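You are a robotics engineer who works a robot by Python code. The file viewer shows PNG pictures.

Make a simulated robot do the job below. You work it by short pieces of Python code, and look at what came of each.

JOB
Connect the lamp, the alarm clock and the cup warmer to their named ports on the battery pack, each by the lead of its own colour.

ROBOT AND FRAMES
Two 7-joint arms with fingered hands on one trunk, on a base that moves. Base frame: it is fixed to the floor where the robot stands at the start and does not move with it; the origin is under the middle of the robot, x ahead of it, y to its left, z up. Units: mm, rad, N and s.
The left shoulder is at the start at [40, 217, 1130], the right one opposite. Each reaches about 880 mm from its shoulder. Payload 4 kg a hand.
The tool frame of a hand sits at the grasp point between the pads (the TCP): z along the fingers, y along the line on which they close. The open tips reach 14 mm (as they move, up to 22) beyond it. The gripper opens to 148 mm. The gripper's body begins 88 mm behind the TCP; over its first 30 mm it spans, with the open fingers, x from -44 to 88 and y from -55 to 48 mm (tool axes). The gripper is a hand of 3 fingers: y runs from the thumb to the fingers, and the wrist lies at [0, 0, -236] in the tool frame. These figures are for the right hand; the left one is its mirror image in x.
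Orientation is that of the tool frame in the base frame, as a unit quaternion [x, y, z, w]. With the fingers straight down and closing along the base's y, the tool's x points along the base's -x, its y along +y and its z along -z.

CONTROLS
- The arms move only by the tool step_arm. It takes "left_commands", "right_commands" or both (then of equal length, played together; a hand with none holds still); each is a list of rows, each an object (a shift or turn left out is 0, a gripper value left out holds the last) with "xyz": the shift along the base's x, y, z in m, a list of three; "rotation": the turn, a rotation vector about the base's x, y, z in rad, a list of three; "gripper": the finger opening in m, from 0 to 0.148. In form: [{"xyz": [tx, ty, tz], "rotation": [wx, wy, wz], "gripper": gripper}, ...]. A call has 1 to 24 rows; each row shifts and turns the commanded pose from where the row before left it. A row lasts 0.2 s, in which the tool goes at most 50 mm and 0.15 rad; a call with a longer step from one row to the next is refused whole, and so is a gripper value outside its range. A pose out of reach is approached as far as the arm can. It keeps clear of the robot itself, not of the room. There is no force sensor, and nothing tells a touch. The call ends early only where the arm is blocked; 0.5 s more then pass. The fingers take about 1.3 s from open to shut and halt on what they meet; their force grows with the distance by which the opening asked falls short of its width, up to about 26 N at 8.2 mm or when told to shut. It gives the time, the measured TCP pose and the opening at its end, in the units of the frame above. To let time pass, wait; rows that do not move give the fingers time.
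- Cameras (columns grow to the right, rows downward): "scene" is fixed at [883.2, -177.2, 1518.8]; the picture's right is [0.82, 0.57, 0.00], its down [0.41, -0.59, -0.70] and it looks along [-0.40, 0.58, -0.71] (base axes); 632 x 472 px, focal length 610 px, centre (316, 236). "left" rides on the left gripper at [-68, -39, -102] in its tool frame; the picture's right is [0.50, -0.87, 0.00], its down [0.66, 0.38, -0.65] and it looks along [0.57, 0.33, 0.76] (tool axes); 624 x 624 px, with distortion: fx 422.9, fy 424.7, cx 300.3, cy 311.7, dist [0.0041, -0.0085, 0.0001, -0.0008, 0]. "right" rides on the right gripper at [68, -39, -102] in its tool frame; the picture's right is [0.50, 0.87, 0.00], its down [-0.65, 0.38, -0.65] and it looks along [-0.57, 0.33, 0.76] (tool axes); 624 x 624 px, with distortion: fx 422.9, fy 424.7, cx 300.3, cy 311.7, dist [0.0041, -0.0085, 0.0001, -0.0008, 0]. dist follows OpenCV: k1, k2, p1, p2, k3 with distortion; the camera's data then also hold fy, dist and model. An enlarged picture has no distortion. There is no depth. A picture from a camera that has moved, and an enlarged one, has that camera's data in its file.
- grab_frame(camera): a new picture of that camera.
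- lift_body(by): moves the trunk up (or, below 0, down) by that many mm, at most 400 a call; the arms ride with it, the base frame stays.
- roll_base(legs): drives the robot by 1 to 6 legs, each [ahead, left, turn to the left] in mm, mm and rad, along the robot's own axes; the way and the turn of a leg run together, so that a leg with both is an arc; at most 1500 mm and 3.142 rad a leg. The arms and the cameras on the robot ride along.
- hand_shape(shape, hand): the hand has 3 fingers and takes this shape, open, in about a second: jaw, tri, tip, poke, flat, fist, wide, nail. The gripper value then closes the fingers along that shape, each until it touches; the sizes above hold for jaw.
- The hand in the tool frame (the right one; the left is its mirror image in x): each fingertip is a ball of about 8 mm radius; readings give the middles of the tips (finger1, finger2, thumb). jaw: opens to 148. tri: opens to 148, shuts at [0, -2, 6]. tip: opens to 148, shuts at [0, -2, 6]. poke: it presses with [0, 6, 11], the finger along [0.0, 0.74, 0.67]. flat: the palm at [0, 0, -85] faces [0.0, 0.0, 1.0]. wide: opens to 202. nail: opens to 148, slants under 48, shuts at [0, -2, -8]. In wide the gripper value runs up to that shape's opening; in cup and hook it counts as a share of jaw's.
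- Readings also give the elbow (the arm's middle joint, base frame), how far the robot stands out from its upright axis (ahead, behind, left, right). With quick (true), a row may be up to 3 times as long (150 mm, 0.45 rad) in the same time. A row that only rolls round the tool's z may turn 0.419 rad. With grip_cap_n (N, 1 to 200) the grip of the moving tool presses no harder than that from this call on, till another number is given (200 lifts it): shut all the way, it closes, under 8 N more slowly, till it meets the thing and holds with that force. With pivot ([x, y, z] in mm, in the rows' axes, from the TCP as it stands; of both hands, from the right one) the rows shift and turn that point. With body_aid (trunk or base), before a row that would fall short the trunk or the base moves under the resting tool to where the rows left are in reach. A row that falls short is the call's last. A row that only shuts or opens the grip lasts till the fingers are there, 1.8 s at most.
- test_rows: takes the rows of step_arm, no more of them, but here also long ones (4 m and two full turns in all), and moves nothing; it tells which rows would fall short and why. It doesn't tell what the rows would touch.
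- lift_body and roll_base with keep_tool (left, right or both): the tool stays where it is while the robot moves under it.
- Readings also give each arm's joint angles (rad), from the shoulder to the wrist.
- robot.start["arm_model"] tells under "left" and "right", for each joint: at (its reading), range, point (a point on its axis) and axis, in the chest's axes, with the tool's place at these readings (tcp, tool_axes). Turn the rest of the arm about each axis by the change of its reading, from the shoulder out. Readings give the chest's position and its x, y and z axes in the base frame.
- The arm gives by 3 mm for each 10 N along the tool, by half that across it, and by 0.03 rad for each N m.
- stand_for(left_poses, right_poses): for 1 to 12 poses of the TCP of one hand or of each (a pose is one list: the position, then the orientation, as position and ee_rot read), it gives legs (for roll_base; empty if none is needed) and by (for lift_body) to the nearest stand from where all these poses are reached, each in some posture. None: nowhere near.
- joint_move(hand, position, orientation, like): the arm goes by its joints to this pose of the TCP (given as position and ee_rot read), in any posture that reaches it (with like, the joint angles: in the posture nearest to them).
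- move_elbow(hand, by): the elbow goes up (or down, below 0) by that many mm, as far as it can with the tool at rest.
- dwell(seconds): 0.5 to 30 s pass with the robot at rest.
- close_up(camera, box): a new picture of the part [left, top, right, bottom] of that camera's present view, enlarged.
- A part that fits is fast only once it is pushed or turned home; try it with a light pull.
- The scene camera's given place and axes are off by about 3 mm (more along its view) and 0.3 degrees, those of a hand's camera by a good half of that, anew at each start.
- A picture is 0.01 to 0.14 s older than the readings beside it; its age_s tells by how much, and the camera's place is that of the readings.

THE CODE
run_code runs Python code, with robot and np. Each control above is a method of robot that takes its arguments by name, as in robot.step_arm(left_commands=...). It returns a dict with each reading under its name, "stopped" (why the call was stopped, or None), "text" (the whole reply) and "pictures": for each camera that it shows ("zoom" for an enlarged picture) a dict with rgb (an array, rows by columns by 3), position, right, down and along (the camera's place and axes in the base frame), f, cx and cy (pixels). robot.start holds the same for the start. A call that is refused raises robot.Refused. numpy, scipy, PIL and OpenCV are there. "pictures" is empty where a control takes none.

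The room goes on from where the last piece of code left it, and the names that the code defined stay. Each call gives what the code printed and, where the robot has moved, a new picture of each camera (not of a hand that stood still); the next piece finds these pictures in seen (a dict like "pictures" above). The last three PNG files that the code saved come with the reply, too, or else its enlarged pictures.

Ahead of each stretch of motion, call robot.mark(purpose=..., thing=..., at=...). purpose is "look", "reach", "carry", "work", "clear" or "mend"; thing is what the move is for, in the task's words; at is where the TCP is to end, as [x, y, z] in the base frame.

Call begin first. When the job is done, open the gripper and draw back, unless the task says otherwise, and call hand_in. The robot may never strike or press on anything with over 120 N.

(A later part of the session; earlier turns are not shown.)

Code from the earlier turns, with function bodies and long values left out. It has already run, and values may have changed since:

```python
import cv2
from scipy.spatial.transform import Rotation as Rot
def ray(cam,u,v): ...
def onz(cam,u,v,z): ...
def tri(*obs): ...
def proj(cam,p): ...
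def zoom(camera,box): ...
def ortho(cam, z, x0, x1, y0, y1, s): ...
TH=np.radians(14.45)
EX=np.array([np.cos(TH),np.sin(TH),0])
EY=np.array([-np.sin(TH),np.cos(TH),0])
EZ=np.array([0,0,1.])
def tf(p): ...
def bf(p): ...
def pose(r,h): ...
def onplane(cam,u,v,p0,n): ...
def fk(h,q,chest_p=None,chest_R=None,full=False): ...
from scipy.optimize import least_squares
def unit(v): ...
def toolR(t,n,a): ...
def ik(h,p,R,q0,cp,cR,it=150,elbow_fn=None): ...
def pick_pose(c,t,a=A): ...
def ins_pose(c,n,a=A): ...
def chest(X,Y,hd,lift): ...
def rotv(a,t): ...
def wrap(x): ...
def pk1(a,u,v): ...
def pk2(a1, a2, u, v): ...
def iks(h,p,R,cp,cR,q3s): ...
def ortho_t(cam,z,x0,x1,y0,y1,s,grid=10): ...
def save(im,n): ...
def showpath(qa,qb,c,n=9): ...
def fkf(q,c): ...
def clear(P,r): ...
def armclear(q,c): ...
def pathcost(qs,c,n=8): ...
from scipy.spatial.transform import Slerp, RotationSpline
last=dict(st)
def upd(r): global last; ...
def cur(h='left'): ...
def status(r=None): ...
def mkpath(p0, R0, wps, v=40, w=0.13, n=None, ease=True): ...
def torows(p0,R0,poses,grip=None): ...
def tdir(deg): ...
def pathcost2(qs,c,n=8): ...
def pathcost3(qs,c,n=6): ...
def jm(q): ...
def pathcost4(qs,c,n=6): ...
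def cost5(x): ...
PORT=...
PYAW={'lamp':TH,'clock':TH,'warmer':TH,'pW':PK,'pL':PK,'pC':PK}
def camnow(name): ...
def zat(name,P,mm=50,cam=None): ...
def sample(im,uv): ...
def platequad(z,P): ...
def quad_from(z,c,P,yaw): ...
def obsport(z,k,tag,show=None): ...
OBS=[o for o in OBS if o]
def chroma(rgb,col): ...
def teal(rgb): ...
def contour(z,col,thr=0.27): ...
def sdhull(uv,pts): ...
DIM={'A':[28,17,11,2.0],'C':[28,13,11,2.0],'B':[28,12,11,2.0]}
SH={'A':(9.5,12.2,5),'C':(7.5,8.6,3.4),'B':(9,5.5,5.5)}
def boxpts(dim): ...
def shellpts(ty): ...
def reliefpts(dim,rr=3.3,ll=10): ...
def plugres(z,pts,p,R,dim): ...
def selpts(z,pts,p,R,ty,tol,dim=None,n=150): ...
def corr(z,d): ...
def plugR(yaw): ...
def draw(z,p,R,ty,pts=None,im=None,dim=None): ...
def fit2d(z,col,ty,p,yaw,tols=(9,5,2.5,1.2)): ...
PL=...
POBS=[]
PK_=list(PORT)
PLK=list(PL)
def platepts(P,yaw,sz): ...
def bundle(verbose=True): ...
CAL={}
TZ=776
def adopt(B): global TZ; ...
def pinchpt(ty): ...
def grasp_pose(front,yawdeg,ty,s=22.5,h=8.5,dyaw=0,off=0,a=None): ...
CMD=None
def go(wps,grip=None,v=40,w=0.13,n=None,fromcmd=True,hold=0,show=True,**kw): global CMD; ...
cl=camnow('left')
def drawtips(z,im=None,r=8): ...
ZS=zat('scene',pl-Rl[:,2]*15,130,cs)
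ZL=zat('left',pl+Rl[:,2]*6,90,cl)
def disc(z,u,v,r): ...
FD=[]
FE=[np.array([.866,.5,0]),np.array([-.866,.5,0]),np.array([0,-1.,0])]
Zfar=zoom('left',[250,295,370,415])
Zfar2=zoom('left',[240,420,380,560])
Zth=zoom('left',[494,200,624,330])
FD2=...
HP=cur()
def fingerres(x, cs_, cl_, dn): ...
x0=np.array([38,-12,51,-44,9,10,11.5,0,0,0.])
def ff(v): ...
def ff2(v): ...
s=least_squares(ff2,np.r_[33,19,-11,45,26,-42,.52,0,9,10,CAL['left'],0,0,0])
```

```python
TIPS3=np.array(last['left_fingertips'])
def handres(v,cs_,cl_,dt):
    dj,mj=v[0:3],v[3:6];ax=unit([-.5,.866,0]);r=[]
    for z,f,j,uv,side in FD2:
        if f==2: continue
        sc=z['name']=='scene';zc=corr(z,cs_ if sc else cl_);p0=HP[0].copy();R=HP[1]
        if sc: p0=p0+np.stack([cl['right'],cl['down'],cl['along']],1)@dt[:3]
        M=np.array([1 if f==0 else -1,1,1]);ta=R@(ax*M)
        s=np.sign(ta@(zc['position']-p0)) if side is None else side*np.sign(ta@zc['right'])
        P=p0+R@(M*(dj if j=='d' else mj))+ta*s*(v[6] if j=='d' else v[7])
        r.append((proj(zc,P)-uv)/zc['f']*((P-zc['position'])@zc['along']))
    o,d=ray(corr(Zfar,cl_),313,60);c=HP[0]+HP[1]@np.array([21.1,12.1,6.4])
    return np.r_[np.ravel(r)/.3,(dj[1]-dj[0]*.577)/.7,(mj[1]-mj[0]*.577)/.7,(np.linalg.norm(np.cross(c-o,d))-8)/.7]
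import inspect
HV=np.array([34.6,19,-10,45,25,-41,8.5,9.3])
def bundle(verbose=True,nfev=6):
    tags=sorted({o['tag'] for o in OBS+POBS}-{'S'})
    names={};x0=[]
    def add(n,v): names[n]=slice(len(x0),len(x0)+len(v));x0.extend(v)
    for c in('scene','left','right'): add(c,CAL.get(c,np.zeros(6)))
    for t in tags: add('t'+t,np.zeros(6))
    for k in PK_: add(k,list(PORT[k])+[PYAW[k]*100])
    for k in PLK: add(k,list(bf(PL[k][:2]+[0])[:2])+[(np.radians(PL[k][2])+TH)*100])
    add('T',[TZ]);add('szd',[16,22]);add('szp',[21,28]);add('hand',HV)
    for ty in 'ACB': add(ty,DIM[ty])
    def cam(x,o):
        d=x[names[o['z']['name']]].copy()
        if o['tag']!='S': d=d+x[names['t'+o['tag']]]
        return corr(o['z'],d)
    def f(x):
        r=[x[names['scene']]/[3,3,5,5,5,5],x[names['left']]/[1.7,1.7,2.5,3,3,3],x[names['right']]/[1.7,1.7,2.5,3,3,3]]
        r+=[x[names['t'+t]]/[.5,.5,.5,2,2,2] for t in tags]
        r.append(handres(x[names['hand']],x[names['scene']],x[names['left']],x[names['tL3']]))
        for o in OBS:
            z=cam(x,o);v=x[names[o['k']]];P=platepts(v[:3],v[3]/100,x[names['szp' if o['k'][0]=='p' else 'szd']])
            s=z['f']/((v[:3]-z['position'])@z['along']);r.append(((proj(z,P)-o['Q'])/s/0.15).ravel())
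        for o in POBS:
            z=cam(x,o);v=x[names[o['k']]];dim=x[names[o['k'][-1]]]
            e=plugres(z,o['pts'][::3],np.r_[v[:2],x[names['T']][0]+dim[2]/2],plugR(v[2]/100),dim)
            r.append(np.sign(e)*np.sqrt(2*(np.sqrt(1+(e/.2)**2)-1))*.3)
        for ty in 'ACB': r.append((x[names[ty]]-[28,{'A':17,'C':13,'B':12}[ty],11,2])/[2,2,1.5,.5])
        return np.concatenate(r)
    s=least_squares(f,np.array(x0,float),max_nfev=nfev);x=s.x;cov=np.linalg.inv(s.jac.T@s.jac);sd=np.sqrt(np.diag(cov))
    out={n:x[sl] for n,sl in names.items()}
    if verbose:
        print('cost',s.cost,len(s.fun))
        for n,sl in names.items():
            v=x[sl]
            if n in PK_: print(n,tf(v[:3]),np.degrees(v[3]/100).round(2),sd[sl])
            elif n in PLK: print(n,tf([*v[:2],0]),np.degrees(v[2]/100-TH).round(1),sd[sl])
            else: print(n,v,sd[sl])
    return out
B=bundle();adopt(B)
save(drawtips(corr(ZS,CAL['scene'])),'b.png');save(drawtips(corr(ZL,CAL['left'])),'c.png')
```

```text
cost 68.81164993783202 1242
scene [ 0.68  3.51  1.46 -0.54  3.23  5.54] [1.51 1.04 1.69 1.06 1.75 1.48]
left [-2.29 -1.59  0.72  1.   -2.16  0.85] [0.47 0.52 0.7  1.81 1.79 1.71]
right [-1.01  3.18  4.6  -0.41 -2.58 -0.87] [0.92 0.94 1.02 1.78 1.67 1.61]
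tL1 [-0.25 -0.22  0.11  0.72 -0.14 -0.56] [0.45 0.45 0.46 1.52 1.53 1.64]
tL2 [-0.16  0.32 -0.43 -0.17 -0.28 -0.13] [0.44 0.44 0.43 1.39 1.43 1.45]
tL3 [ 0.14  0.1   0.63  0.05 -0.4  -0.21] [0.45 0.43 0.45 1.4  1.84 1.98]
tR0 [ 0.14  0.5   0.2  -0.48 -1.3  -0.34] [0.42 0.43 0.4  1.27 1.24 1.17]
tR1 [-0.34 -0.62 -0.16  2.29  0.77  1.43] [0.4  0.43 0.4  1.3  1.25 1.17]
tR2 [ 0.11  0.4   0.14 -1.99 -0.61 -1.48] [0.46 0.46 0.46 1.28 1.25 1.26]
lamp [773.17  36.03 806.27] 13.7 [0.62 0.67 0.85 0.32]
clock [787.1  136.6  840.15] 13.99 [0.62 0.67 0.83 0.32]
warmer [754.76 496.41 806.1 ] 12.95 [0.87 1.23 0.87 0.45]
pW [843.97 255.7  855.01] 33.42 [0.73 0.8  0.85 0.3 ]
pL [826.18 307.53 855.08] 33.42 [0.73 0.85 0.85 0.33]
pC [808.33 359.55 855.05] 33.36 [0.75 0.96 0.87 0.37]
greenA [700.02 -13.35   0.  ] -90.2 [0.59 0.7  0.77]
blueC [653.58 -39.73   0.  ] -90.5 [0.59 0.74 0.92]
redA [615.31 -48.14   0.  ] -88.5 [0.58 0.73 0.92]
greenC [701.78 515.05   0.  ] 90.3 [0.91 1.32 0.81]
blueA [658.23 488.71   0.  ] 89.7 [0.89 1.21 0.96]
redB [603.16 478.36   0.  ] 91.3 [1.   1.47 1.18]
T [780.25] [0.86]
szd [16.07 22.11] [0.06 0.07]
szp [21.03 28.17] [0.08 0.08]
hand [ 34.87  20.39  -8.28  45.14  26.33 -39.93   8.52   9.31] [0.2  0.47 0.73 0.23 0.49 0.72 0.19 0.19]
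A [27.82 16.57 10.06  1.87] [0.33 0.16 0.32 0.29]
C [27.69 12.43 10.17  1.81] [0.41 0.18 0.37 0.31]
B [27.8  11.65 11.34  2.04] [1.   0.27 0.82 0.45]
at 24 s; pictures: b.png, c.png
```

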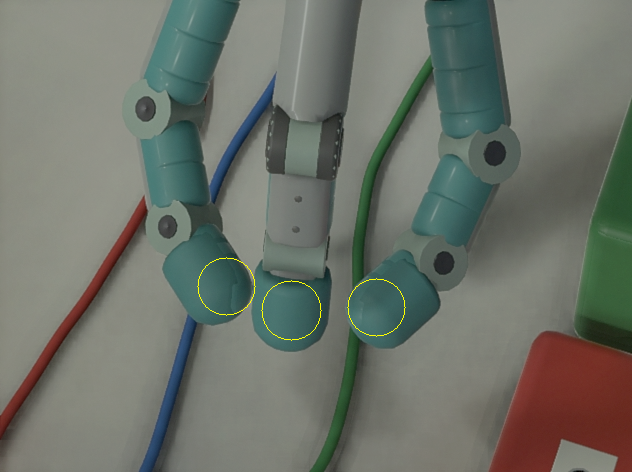

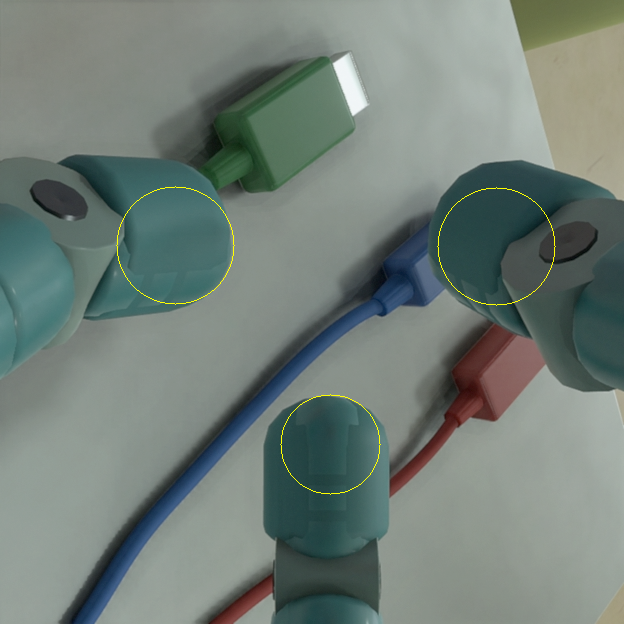

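```python
zc=corr(ZL,CAL['left']);e=HP[1]@FE[2];nn=np.cross(e,HP[1][:,2]);nn*=np.sign(nn@(zc['position']-HP[0]))
p=onplane(zc,569.5,242,HP[0]+nn*8.5,nn)-HP[0];print('thumb dj',p@e,p@HP[1][:,2])
p=onplane(corr(Zth,CAL['left']),326,308,HP[0]+nn*11.5,nn)-HP[0];print('thumb mj',p@e,p@HP[1][:,2])
A=np.radians(48)
def pinchpt(ty): return np.array([0,(DIM[ty][1]/2+8.)/0.866/2,6.0])
pG,RG=grasp_pose(bf(PL['greenA'][:2]+[0]),PL['greenA'][2],'A',h=8,dyaw=11,off=-2)
err=cur()[0]-CMD[0]
r=go([(pG-err+EZ*12-RG[:,2]*12,RG),(pG-err+EZ*6,RG)],v=25)
def tipsW():
    p,R=cur();return tf(np.array(last['left_fingertips'])@R.T+p)
print(tipsW())
def look(P,mmL=70,mmS=110,ty=None,pose_=None):
    cl=camnow('left');cs=camnow('scene');a=zat('left',P,mmL,cl);b=zat('scene',P,mmS,cs);return a,b
def bright(z): return np.clip((z['rgb']/255.)**.7*255,0,255).astype(np.uint8)
a,b=look(bf([700,5,788]));save(bright(a),'a.png');save(bright(b),'b.png');c=zat('right',bf([700,5,788]),110);save(bright(c),'c.png')
```

```text
thumb dj 34.60304805068721 -13.42045190906771
thumb mj 53.008660651292146 -42.87775966087341
stopped None | t 24.8 | L [697.87   6.77 804.2 ] z [ 0.14 -0.73 -0.67] x [-0.98 -0.19  0.  ] w 32.4 
   q [0.682, 0.675, -0.492, 1.417, 1.897, -1.471, 2.686] elbow [413. 296. 920.] tips [[-21.4, 12.0, 6.6], [21.0, 11.6, 6.3], [0.4, -25.6, 6.4]] chest [82.5, -39.7, 1132.1]
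   rows 4 err [ 0.2  -0.15 -0.67] [ 2.15  1.84 -0.79]
[[718.28  13.88 790.84]
 [676.64   5.89 791.4 ]
 [701.6  -14.83 818.89]]
at 25 s; pictures: scene, left, a.png, b.png, c.png
```

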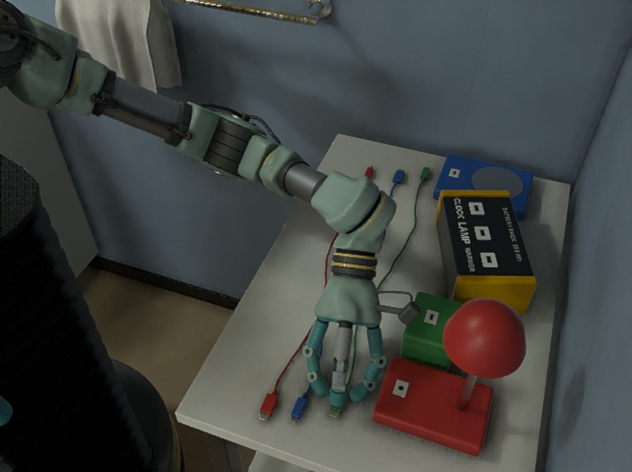

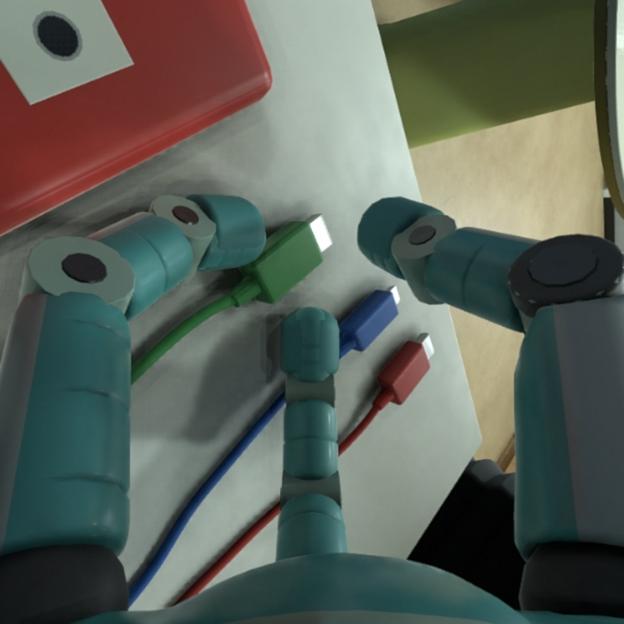

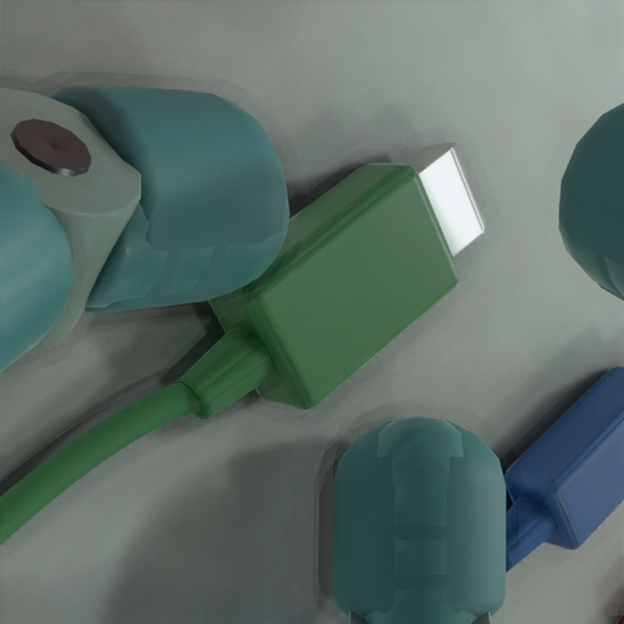

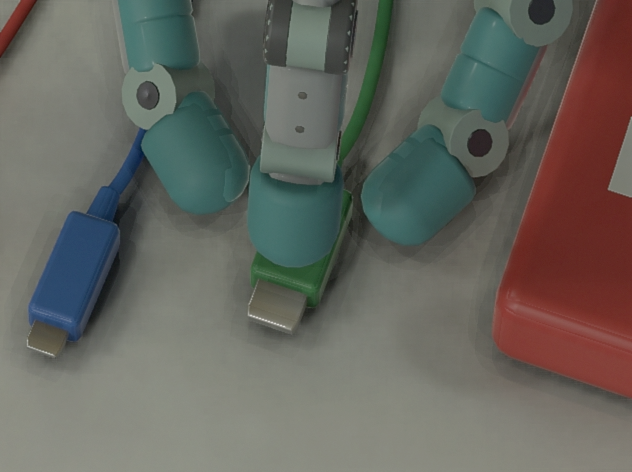

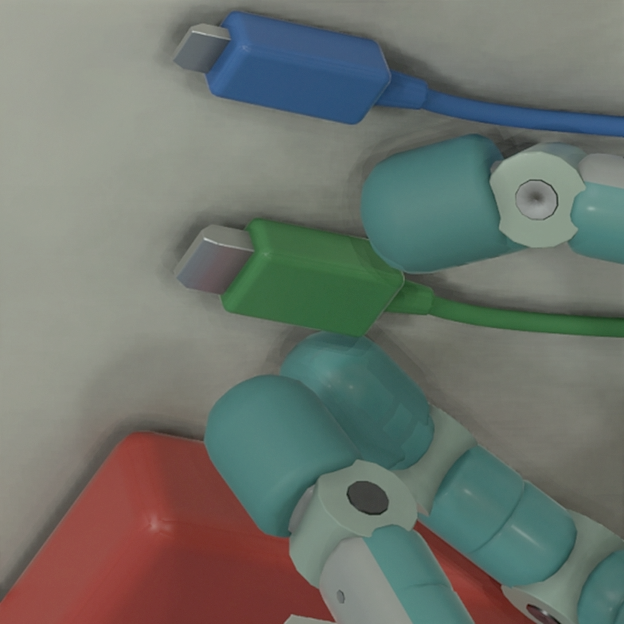

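```python
r=go([(CMD[0]-EZ*4-EY*1.5,RG)],v=25);print(tipsW())
a,b=look(bf([700,5,788]));save(bright(a),'a.png');save(bright(b),'b.png')
def tip_tool(z,col,ty,p,R,tols=(3,1.5,.8),prior=None):
    pass
zc=corr(a,CAL['left']);p,yaw,pts=fit2d(zc,'green','A',bf(PL['greenA'][:2]+[TZ+5.05]),np.radians(-90)+TH,(3,1.5,.8));print(tf(p),np.degrees(yaw-TH))
```

```text
stopped None | t 26.1 | L [695.46   6.26 801.1 ] z [ 0.14 -0.73 -0.67] x [-0.98 -0.19  0.  ] w 32.8 
   q [0.675, 0.672, -0.492, 1.417, 1.888, -1.463, 2.679] elbow [412. 299. 918.] tips [[-21.6, 11.0, 6.2], [21.0, 11.6, 6.3], [0.4, -25.6, 6.4]] chest [82.1, -39.7, 1132.1]
   rows 1 err [-2.21  0.83  0.23] [-0.46  2.74  1.21]
[[716.12  13.04 788.72]
 [674.22   5.3  788.32]
 [699.25 -15.3  815.84]]
[701.36 -13.34 785.3 ] -90.09501781859794
at 26 s; pictures: scene, left, a.png, b.png
```

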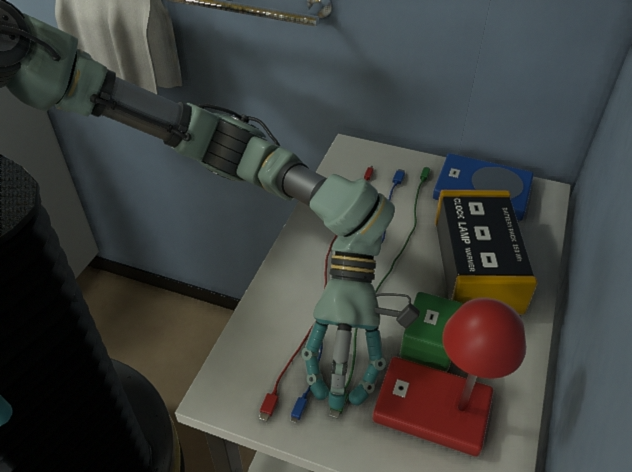

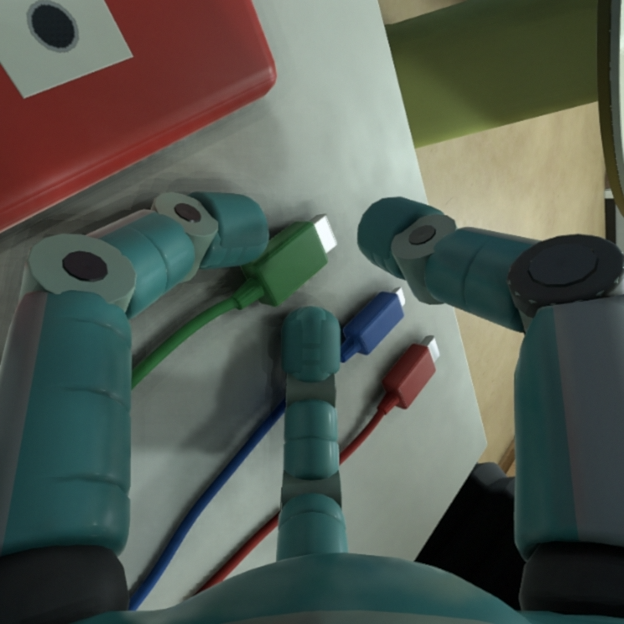

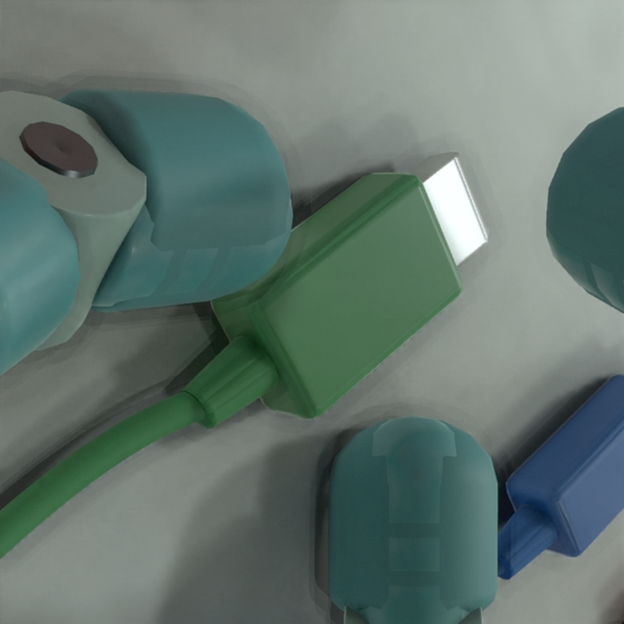

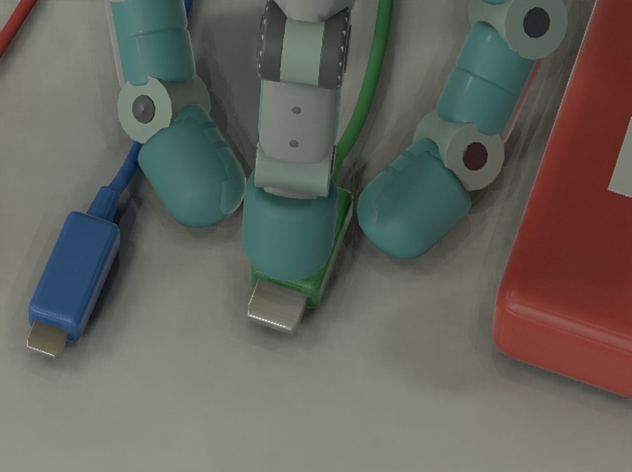

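```python
def closeon(R,pre,down=1.8,extra=np.zeros(3),**kw):
    global CMD
    d1=-EZ*down*.6+extra;d2=-EZ*down*.4
    rows=[{'xyz':list(d1/1000),'gripper':pre/1000},{'xyz':list(d2/1000)},{'gripper':0.0},{}]
    r=upd(robot.step_arm(left_commands=rows,**kw));CMD=(CMD[0]+d1+d2,CMD[1]);status(r);print('err',tf(cur()[0]-CMD[0]));print(tipsW());return r
r=closeon(RG,24,1.6,EX*0.7-EY*0.5)
a,b=look(bf([698,3,788]));save(bright(a),'a.png');save(bright(b),'b.png');c=zat('right',bf([700,5,788]),110);save(bright(c),'c.png')
```

```text
stopped None | t 27.8 | L [696.85   4.04 798.9 ] z [ 0.14 -0.73 -0.67] x [-0.98 -0.19  0.  ] w 20.7 
   q [0.675, 0.667, -0.492, 1.408, 1.885, -1.461, 2.672] elbow [413. 298. 920.] tips [[-11.6, 3.3, 0.8], [11.5, -6.4, -0.8], [0.2, -1.0, -4.4]] chest [82.4, -39.7, 1132.1]
err [-1.52 -0.89 -0.37]
[[707.93   7.82 795.88]
 [686.27  -1.76 804.22]
 [696.17   6.56 802.59]]
at 28 s; pictures: scene, left, a.png, b.png, c.png
```

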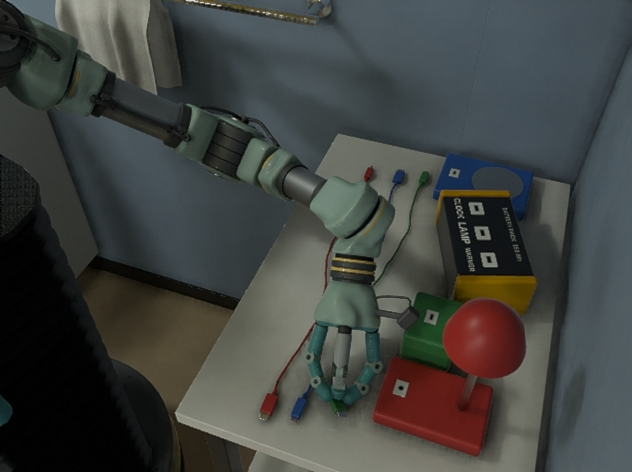

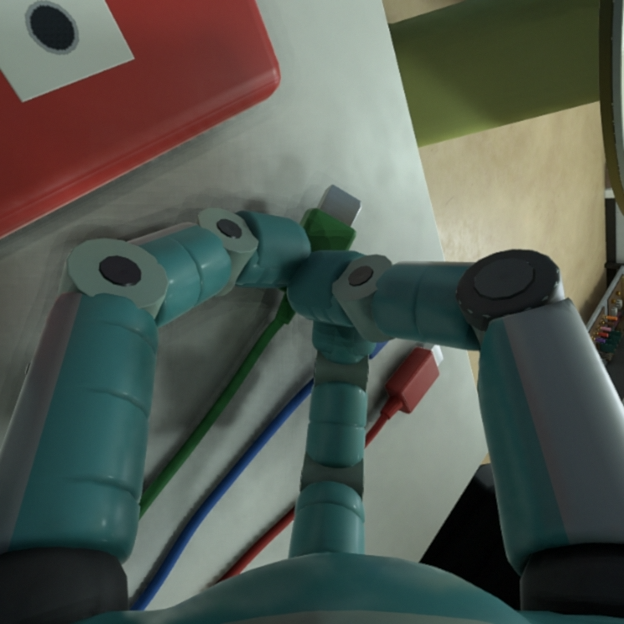

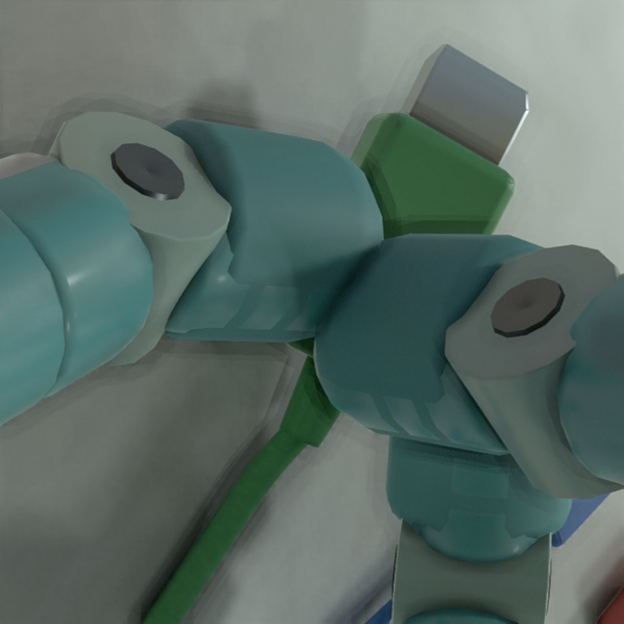

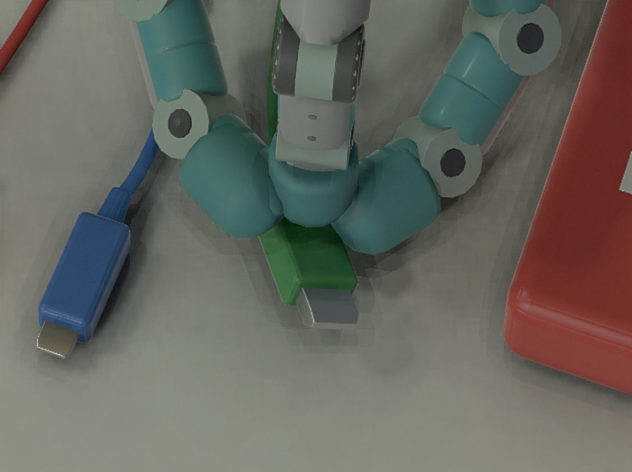

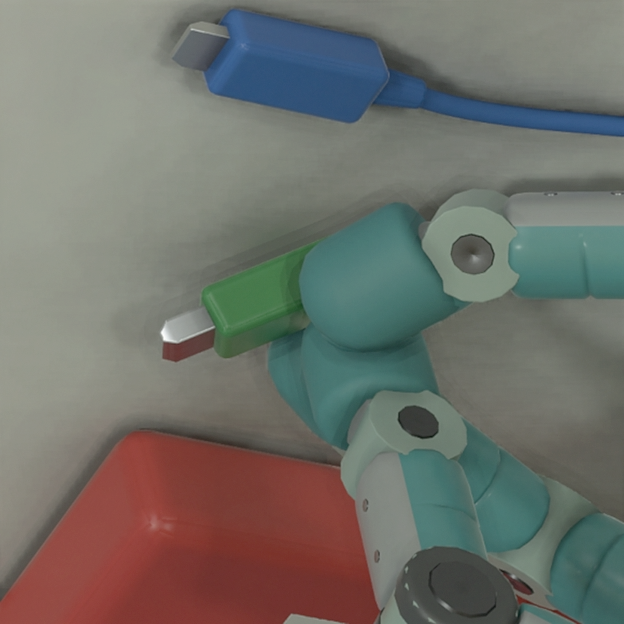

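```python
def C_(z): return corr(z,CAL[z['name']])
def fit6(views,col,ty,p,R,tols=(3,1.5,.8),prior=(3.,.3),offs=True,verbose=True):
    cs_=[contour(z,col) for z in views];x=np.zeros(6+2*(len(views)-1));R0=R
    def P(x): return p+x[:3],R0@Rot.from_rotvec(x[3:6]/20).as_matrix()
    def sh(x,i): 
        return np.zeros(3) if i==0 else views[i]['right']*x[4+2*i]+views[i]['down']*x[5+2*i]
    for tol in tols:
        pp,RR_=P(x);pts=[selpts(z,c,pp+sh(x,i),RR_,ty,tol) for i,(z,c) in enumerate(zip(views,cs_))]
        def f(x):
            pp,RR_=P(x);r=[]
            for i,(z,q) in enumerate(zip(views,pts)):
                if len(q)>3:
                    e=plugres(z,q,pp+sh(x,i),RR_,DIM[ty]);r.append(np.sign(e)*np.sqrt(2*(np.sqrt(1+(e/.15)**2)-1))*np.sqrt(12/len(q)))
            return np.concatenate(r+[x[:3]/prior[0],x[3:6]/20/prior[1],x[6:]/(.7 if offs else .01)])
        s=least_squares(f,x);x=s.x
    pp,RR_=P(x)
    if verbose: print('fit cost',round(s.cost,1),'n',[len(q) for q in pts],'sd',np.sqrt(np.diag(np.linalg.inv(s.jac.T@s.jac)))[:6],'offs',x[6:])
    return pp,RR_,pts,[sh(x,i) for i in range(len(views))]
def intool(p,R):
    pl,Rl=cur();return Rl.T@(p-pl),Rl.T@R
va,vb,vc=C_(a),C_(b),C_(c)
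tip,e=tri((va,487,68),(vb,335,325),(vc,163,345));print(tf(tip),e)
fc,e=tri((va,452,146),(vb,322,293),(vc,212,325));print(tf(fc),e)
best=None
o,d=ray(va,303,438);ts=np.linspace(100,200,400);cand=o+d*ts[:,None];dist=abs(np.linalg.norm(cand-tip,axis=1)-47.5)
for i in [k for k in range(1,399) if dist[k]<=dist[k-1] and dist[k]<=dist[k+1]]:
    t=unit(tip-cand[i]);print('rear',tf(cand[i]),'t',tf(t))
    for roll in (-.9,-.45,0,.45,.9):
        w=unit(np.cross(EZ,t));R=np.stack([t,w,np.cross(t,w)],1)@Rot.from_rotvec([roll,0,0]).as_matrix()
        pp,RR_,pts,sh_=fit6([va,vb,vc],'green','A',tip-t*9.5,R,verbose=False);n=sum((abs(plugres(z,contour(z,'green'),pp,RR_,DIM['A']))<.4).sum() for z in (va,vb,vc))
        if best is None or n>best[0]: best=(n,pp,RR_,pts)
n,pp,RR_,pts=best;print(n,tf(pp),'t',tf(RR_[:,0]),'w',tf(RR_[:,1]),'n',tf(RR_[:,2]))
pl,Rl=cur();print('tips in plug frame',(np.array(last['left_fingertips'])@Rl.T+pl-pp)@RR_)
for z,q,nm in zip((va,vb,vc),pts,'abc'): save(drawtips(z,draw(z,pp,RR_,'A',q)),nm+'.png')
```

```text
[713.32 -23.65 794.99] [1.52, 0.57, 1.23]
[707.84 -16.46 793.32] [1.44, 0.7, 1.13]
rear [699.67  21.05 803.49] t [ 0.29 -0.94 -0.18]
rear [682.13   6.74 776.03] t [ 0.66 -0.64  0.4 ]
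257 [708.73 -17.74 792.71] t [ 0.57 -0.79  0.2 ] w [ 0.62  0.26 -0.74] n [0.53 0.55 0.64]
tips in plug frame [[-20.14   3.9   15.59]
 [-23.3  -18.23   4.17]
 [-24.55  -8.68  12.95]]
at 28 s; pictures: a.png, b.png, c.png
```

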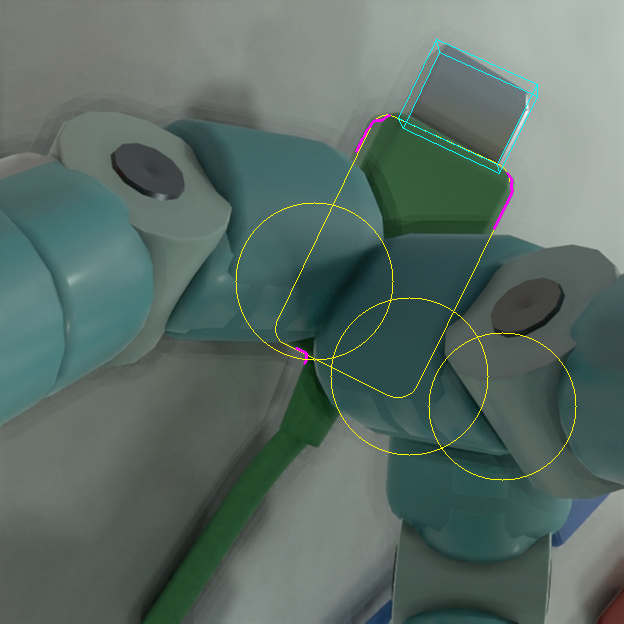

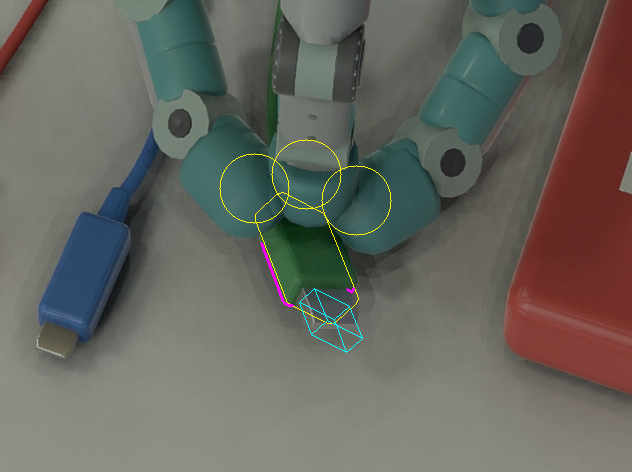

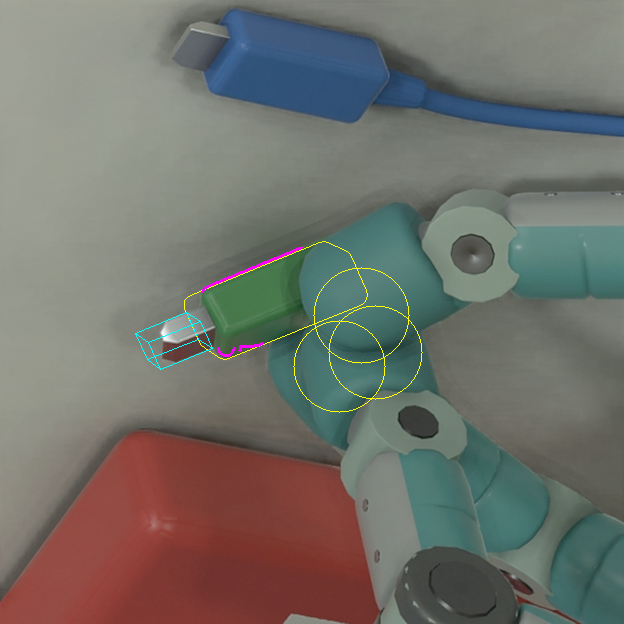

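```python
robot.mark(purpose='mend',thing='grip on the USB-A plug of the green lead',at=[float(v) for v in CMD[0]])
r=go([(CMD[0]+EZ*3.5,RG)],grip=36,hold=1);print(tipsW())
a,b=look(bf([698,3,788]),80);save(bright(a),'a.png');save(bright(b),'b.png');c=zat('right',bf([700,5,788]),110);save(bright(c),'c.png')
```

```text
stopped None | t 28.7 | L [697.67   6.   802.2 ] z [ 0.14 -0.73 -0.67] x [-0.98 -0.19  0.  ] w 36.3 
   q [0.681, 0.672, -0.494, 1.415, 1.89, -1.464, 2.681] elbow [413. 300. 918.] tips [[-23.0, 13.1, 6.3], [24.4, 13.0, 6.2], [-0.2, -25.6, 4.9]] chest [82.2, -39.8, 1132.1]
   rows 2 err [-0.7   1.07 -0.57] [-0.46  2.74  1.21]
[[719.44  14.35 788.19]
 [672.9    5.39 788.46]
 [701.84 -14.35 817.94]]
at 29 s; pictures: scene, left, a.png, b.png, c.png
```

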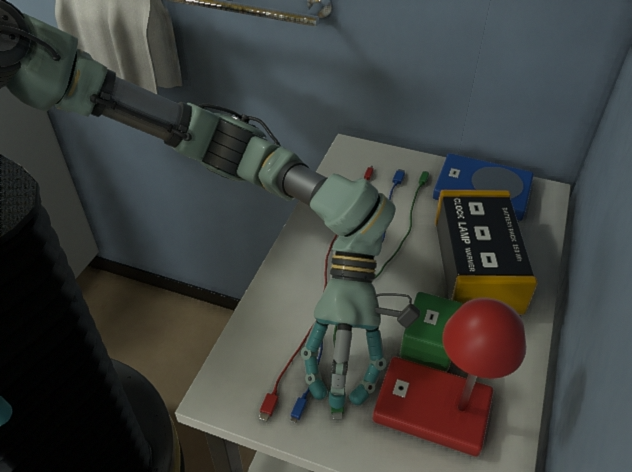

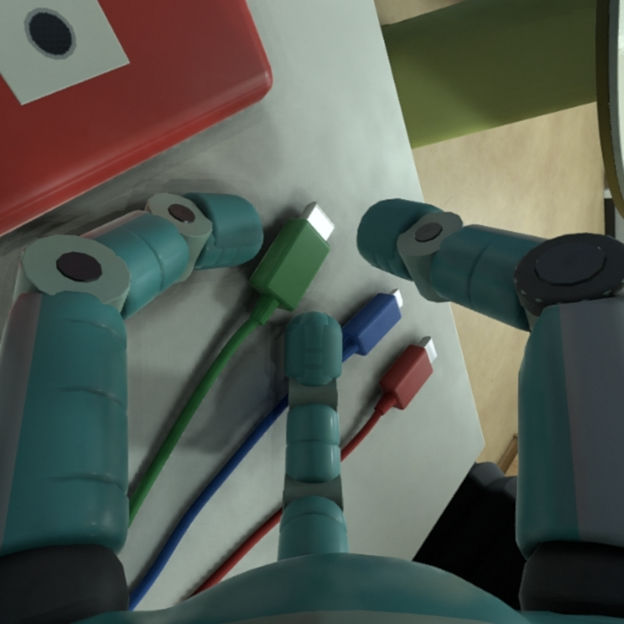

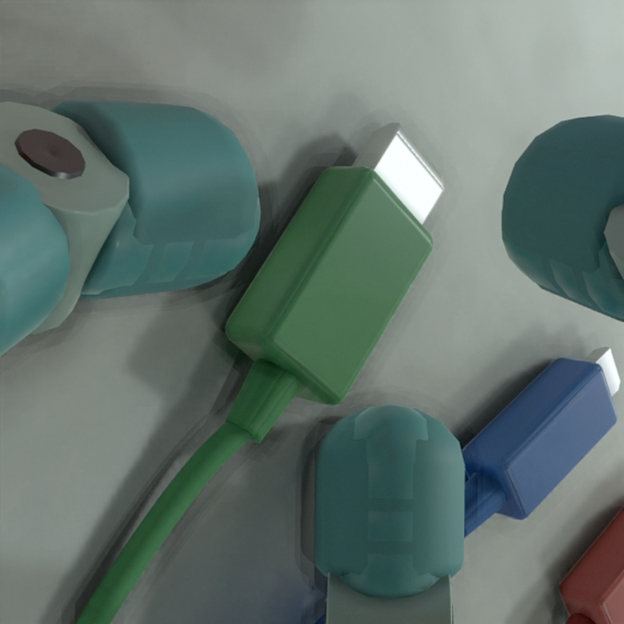

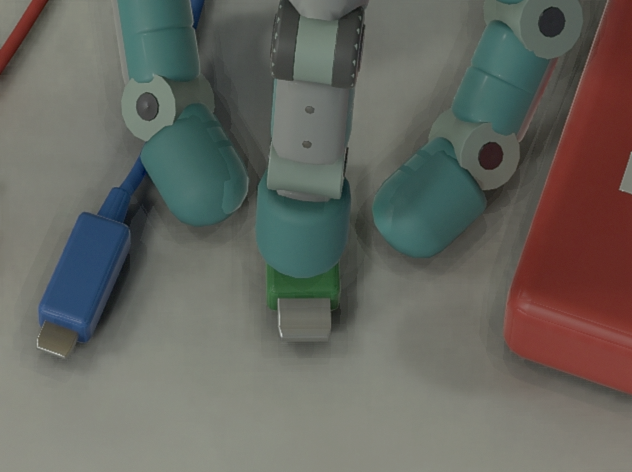

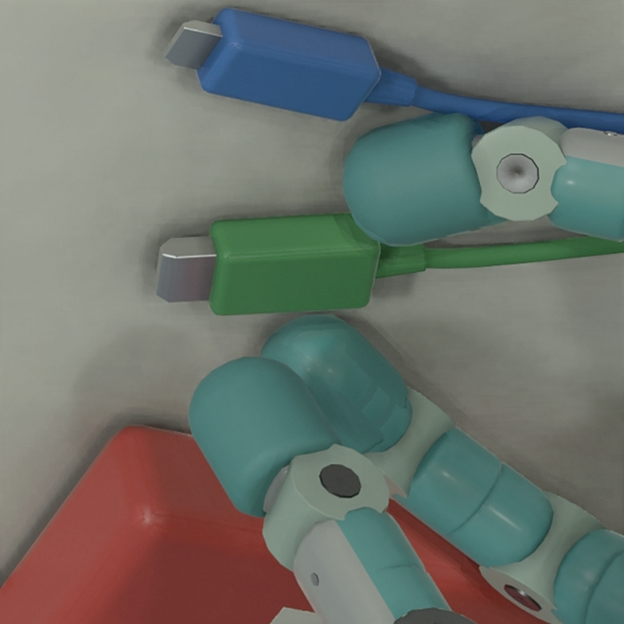

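```python
for z in(a,b,c):
    p,yaw,pts=fit2d(C_(z),'green','A',bf([704,-16,TZ+5.05]),np.radians(-72)+TH,(4,2,1));print(z['name'],tf(p),np.degrees(yaw-TH),len(pts))
    if z is a: pa,ya=p,yaw;save(draw(C_(z),p,plugR(yaw),'A',pts),'a.png')
pG,RG=grasp_pose(pa,np.degrees(ya-TH),'A',s=21.5,h=8)
print(tf(pG),tf(cur()[0]))
```

```text
left [705.93 -14.   785.3 ] -69.81002313051611 207
scene [703.05 -15.07 785.3 ] -69.21384515787878 73
right [701.35 -18.05 785.3 ] -69.86310528196402 270
[699.15   4.46 799.26] [697.67   6.   802.2 ]
at 29 s; pictures: a.png
```

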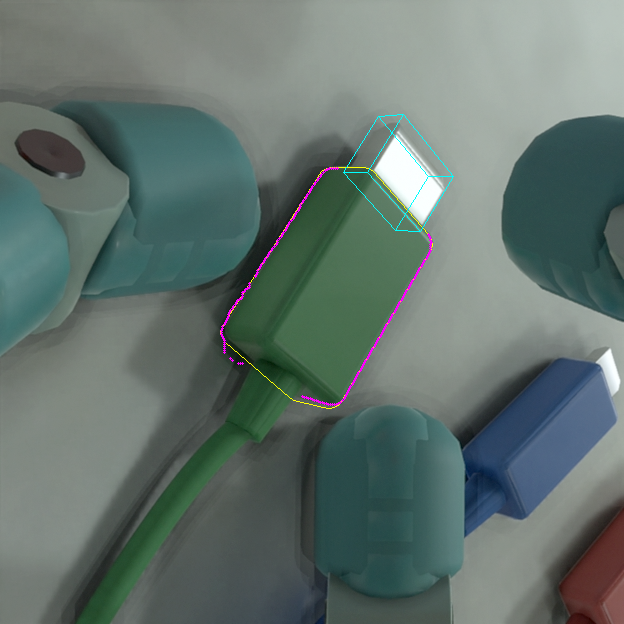

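```python
def rel_to(p,R):
    # target given in the frame of the present reading -> commanded frame
    pc,Rc=cur();return CMD[0]+(p-pc),R@Rc.T@CMD[1]
pt,Rt=rel_to(pG+EZ*1.2,RG)
r=go([(pt,Rt)],grip=26,n=2);print(tipsW())
a,b=look(bf([698,3,788]),80)
p,yaw,pts=fit2d(C_(a),'green','A',pa,ya,(3,1.5,.8));pT,RT_=intool(p,plugR(yaw));print(tf(p),np.degrees(yaw-TH),'in tool',pT,RT_[:,0],RT_[:,1])
pl,Rl=cur();print('tips in plug frame',(np.array(last['left_fingertips'])@Rl.T+pl-p)@plugR(yaw))
save(drawtips(C_(a),draw(C_(a),p,plugR(yaw),'A',pts)),'a.png');save(bright(b),'b.png')
```

```text
stopped None | t 29.7 | L [698.47   3.11 800.5 ] z [ 0.26 -0.69 -0.67] x [-0.94 -0.35 -0.  ] w 24.9 
   q [0.616, 0.689, -0.489, 1.548, 1.705, -1.332, 2.871] elbow [397. 307. 910.] tips [[-14.1, 4.0, 2.5], [13.8, 4.0, 3.4], [-0.3, -11.6, 0.4]] chest [82.4, -39.8, 1132.1]
   rows 2 err [-1.38 -0.28 -0.52] [3.18 2.82 6.09]
[[711.39   8.82 795.88]
 [685.49  -1.56 795.24]
 [701.57  -4.37 808.82]]
[706.41 -19.99 785.3 ] -74.8315698284447 in tool [ 0.66 -5.16 28.29] [ 0.09 -0.67  0.74] [-1.   -0.06  0.07]
tips in plug frame [[-26.51  12.35  10.57]
 [-23.27 -15.37   9.93]
 [-16.34  -0.58  23.52]]
at 30 s; pictures: scene, left, a.png, b.png
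```

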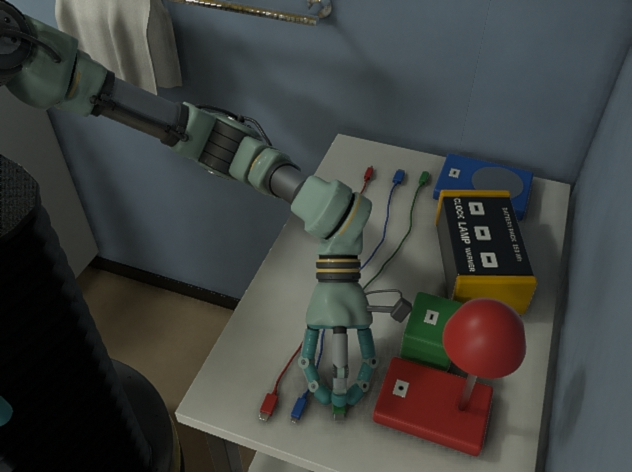

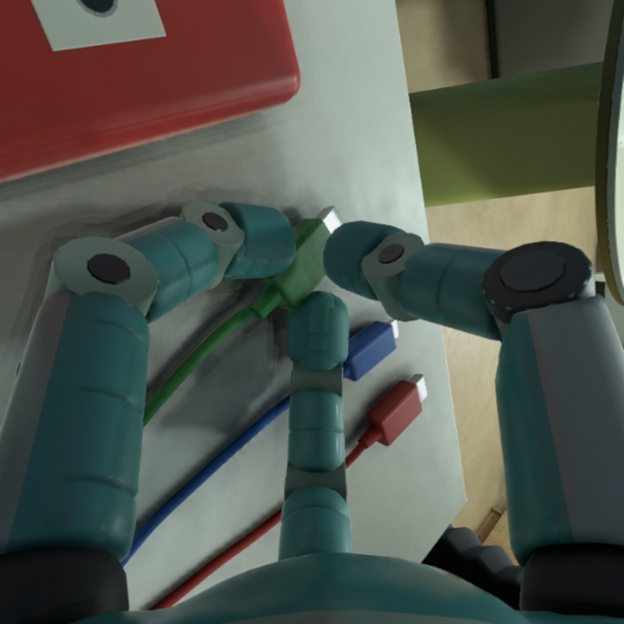

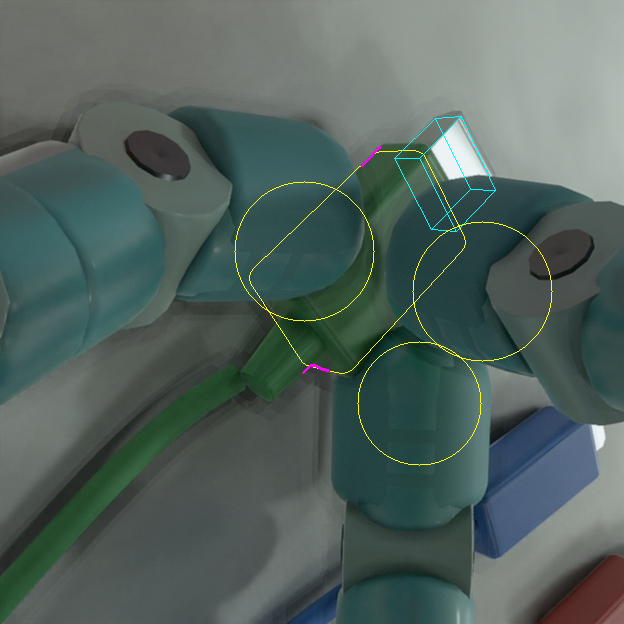

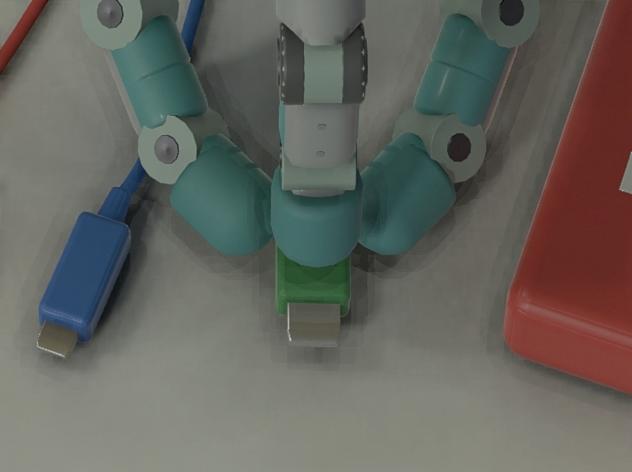

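```python
c=zat('right',bf([700,0,788]),90);b=zat('scene',bf([702,-5,790]),80)
va,vb,vc=C_(a),C_(b),C_(c)
pp,RR_,pts,sh_=fit6([va,vb,vc],'green','A',bf([706,-18,789]),plugR(ya),tols=(4,2,1,.6))
print(tf(pp),'t',tf(RR_[:,0]),'w',tf(RR_[:,1]),'n',tf(RR_[:,2]))
pl,Rl=cur();print('tips in plug frame',(np.array(last['left_fingertips'])@Rl.T+pl-pp)@RR_);print(intool(pp,RR_))
for z,q,nm,s_ in zip((va,vb,vc),pts,'abc',sh_): save(drawtips(z,draw(z,pp+s_,RR_,'A',q)),nm+'.png')
```

```text
fit cost 11.8 n [54, 154, 166] sd [0.1  0.24 0.37 0.25 0.26 0.2 ] offs [-1.23 -1.89  0.47 -1.47]
[707.93 -19.02 788.54] t [ 0.32 -0.95  0.03] w [ 0.95  0.32 -0.04] n [0.03 0.04 1.  ]
tips in plug frame [[-25.07  11.84   8.5 ]
 [-23.53 -15.97   6.67]
 [-15.36  -2.2   20.63]]
(array([-1.11, -7.29, 25.84]), array([[ 0.03, -1.  , -0.04],
       [-0.69,  0.01, -0.72],
       [ 0.72,  0.05, -0.69]]))
at 30 s; pictures: a.png, b.png, c.png
```

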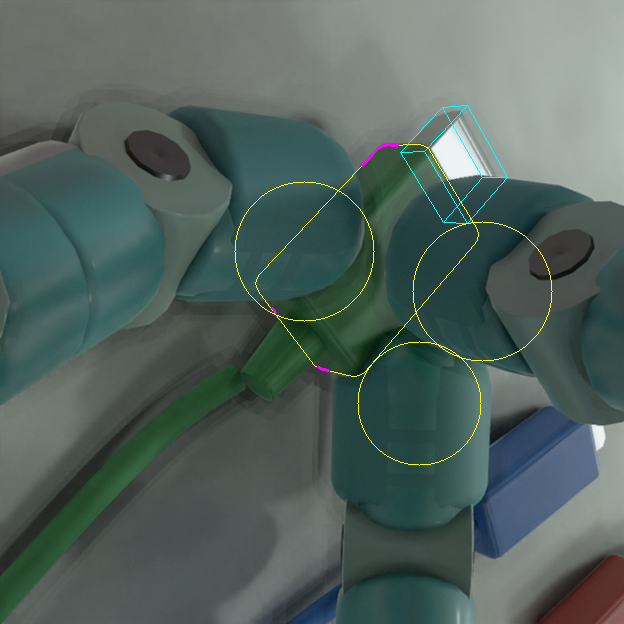

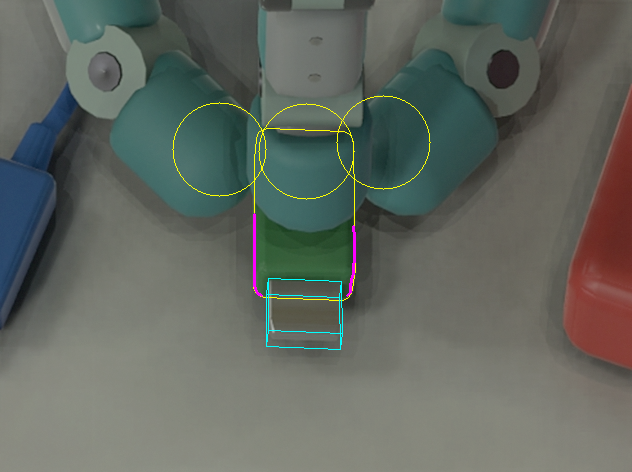

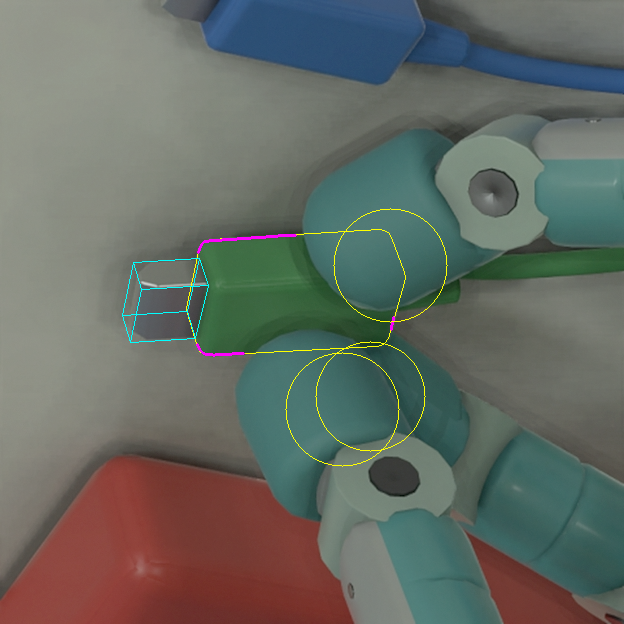

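```python
HOLD=intool(pp,RR_)
def portR(k,flip=False):
    n=-np.array([np.cos(PYAW[k]),np.sin(PYAW[k]),0]);t=-EZ;return np.stack([t,np.cross(n,t),n],1)
def tool_for(k,ty,gap,hold=None,Rp=None,P=None):
    hp,hR=hold or HOLD;Rp=portR(k) if Rp is None else Rp;R=Rp@hR.T;P=PORT[k] if P is None else P
    return P+EZ*(SH[ty][0]+gap)-R@hp,R
for k in('pW','pL','pC'): PYAW[k]=np.radians(33.4)
pI,RI=tool_for('pC','A',15)
robot.mark(purpose='carry',thing='USB-A plug of the green lead to the CLOCK port',at=[float(v) for v in pI])
def slerp(Ra,Rb,s): return Slerp([0,1],Rot.from_matrix([Ra,Rb]))(s).as_matrix()
Rs0=CMD[1];ps0=CMD[0]
r=go([(ps0+bf([-3,6,22]),Rs0),(ps0+bf([-12,50,75]),slerp(Rs0,RI,.12))],v=25)
def held(col,ty,views=('left','scene'),mm=60,tols=(2.5,1.2,.6),update=True,files='abc'):
    global HOLD
    pl,Rl=cur();p=pl+Rl@HOLD[0];R=Rl@HOLD[1]
    zs=[zat(n,p-R[:,0]*7,mm if n=='left' else mm*1.3) for n in views];vs=[C_(z) for z in zs]
    pp,RR_,pts,sh_=fit6(vs,col,ty,p,R,tols=tols,prior=(2,.15))
    h=intool(pp,RR_);print('in tool',h[0],'change',h[0]-HOLD[0],'rot(t,w,n) deg',np.degrees(Rot.from_matrix(HOLD[1].T@h[1]).as_rotvec()))
    if update: HOLD=h
    for z,q,nm,s_ in zip(vs,pts,files,sh_): save(draw(z,pp+s_,RR_,ty,q),nm+'.png')
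    return zs,pp,RR_,sh_
o=held('green','A',('left','scene','right'))
```

```text
stopped None | t 31.9 | L [688.93  52.24 876.  ] z [ 0.23 -0.6  -0.77] x [-0.97 -0.19 -0.14] w 27.6 
   q [0.777, 0.852, -0.545, 1.679, 1.859, -1.574, 2.923] elbow [415. 347. 972.] tips [[-18.4, 10.9, 6.8], [17.7, 10.2, 5.7], [-0.7, -20.8, 5.9]] chest [82.3, -39.5, 1131.7]
   rows 5 err [ 1.08 -1.15 -0.02] [2.59 2.84 2.04]
fit cost 58.7 n [10, 18, 138] sd [0.46 0.8  1.08 1.52 1.79 0.22] offs [-0.61  1.07  0.49 -0.14]
in tool [ 5.45 -7.7  30.58] change [ 6.56 -0.41  4.74] rot(t,w,n) deg [ -1.26   3.25 -56.76]
at 32 s; pictures: scene, left, a.png, b.png, c.png
```

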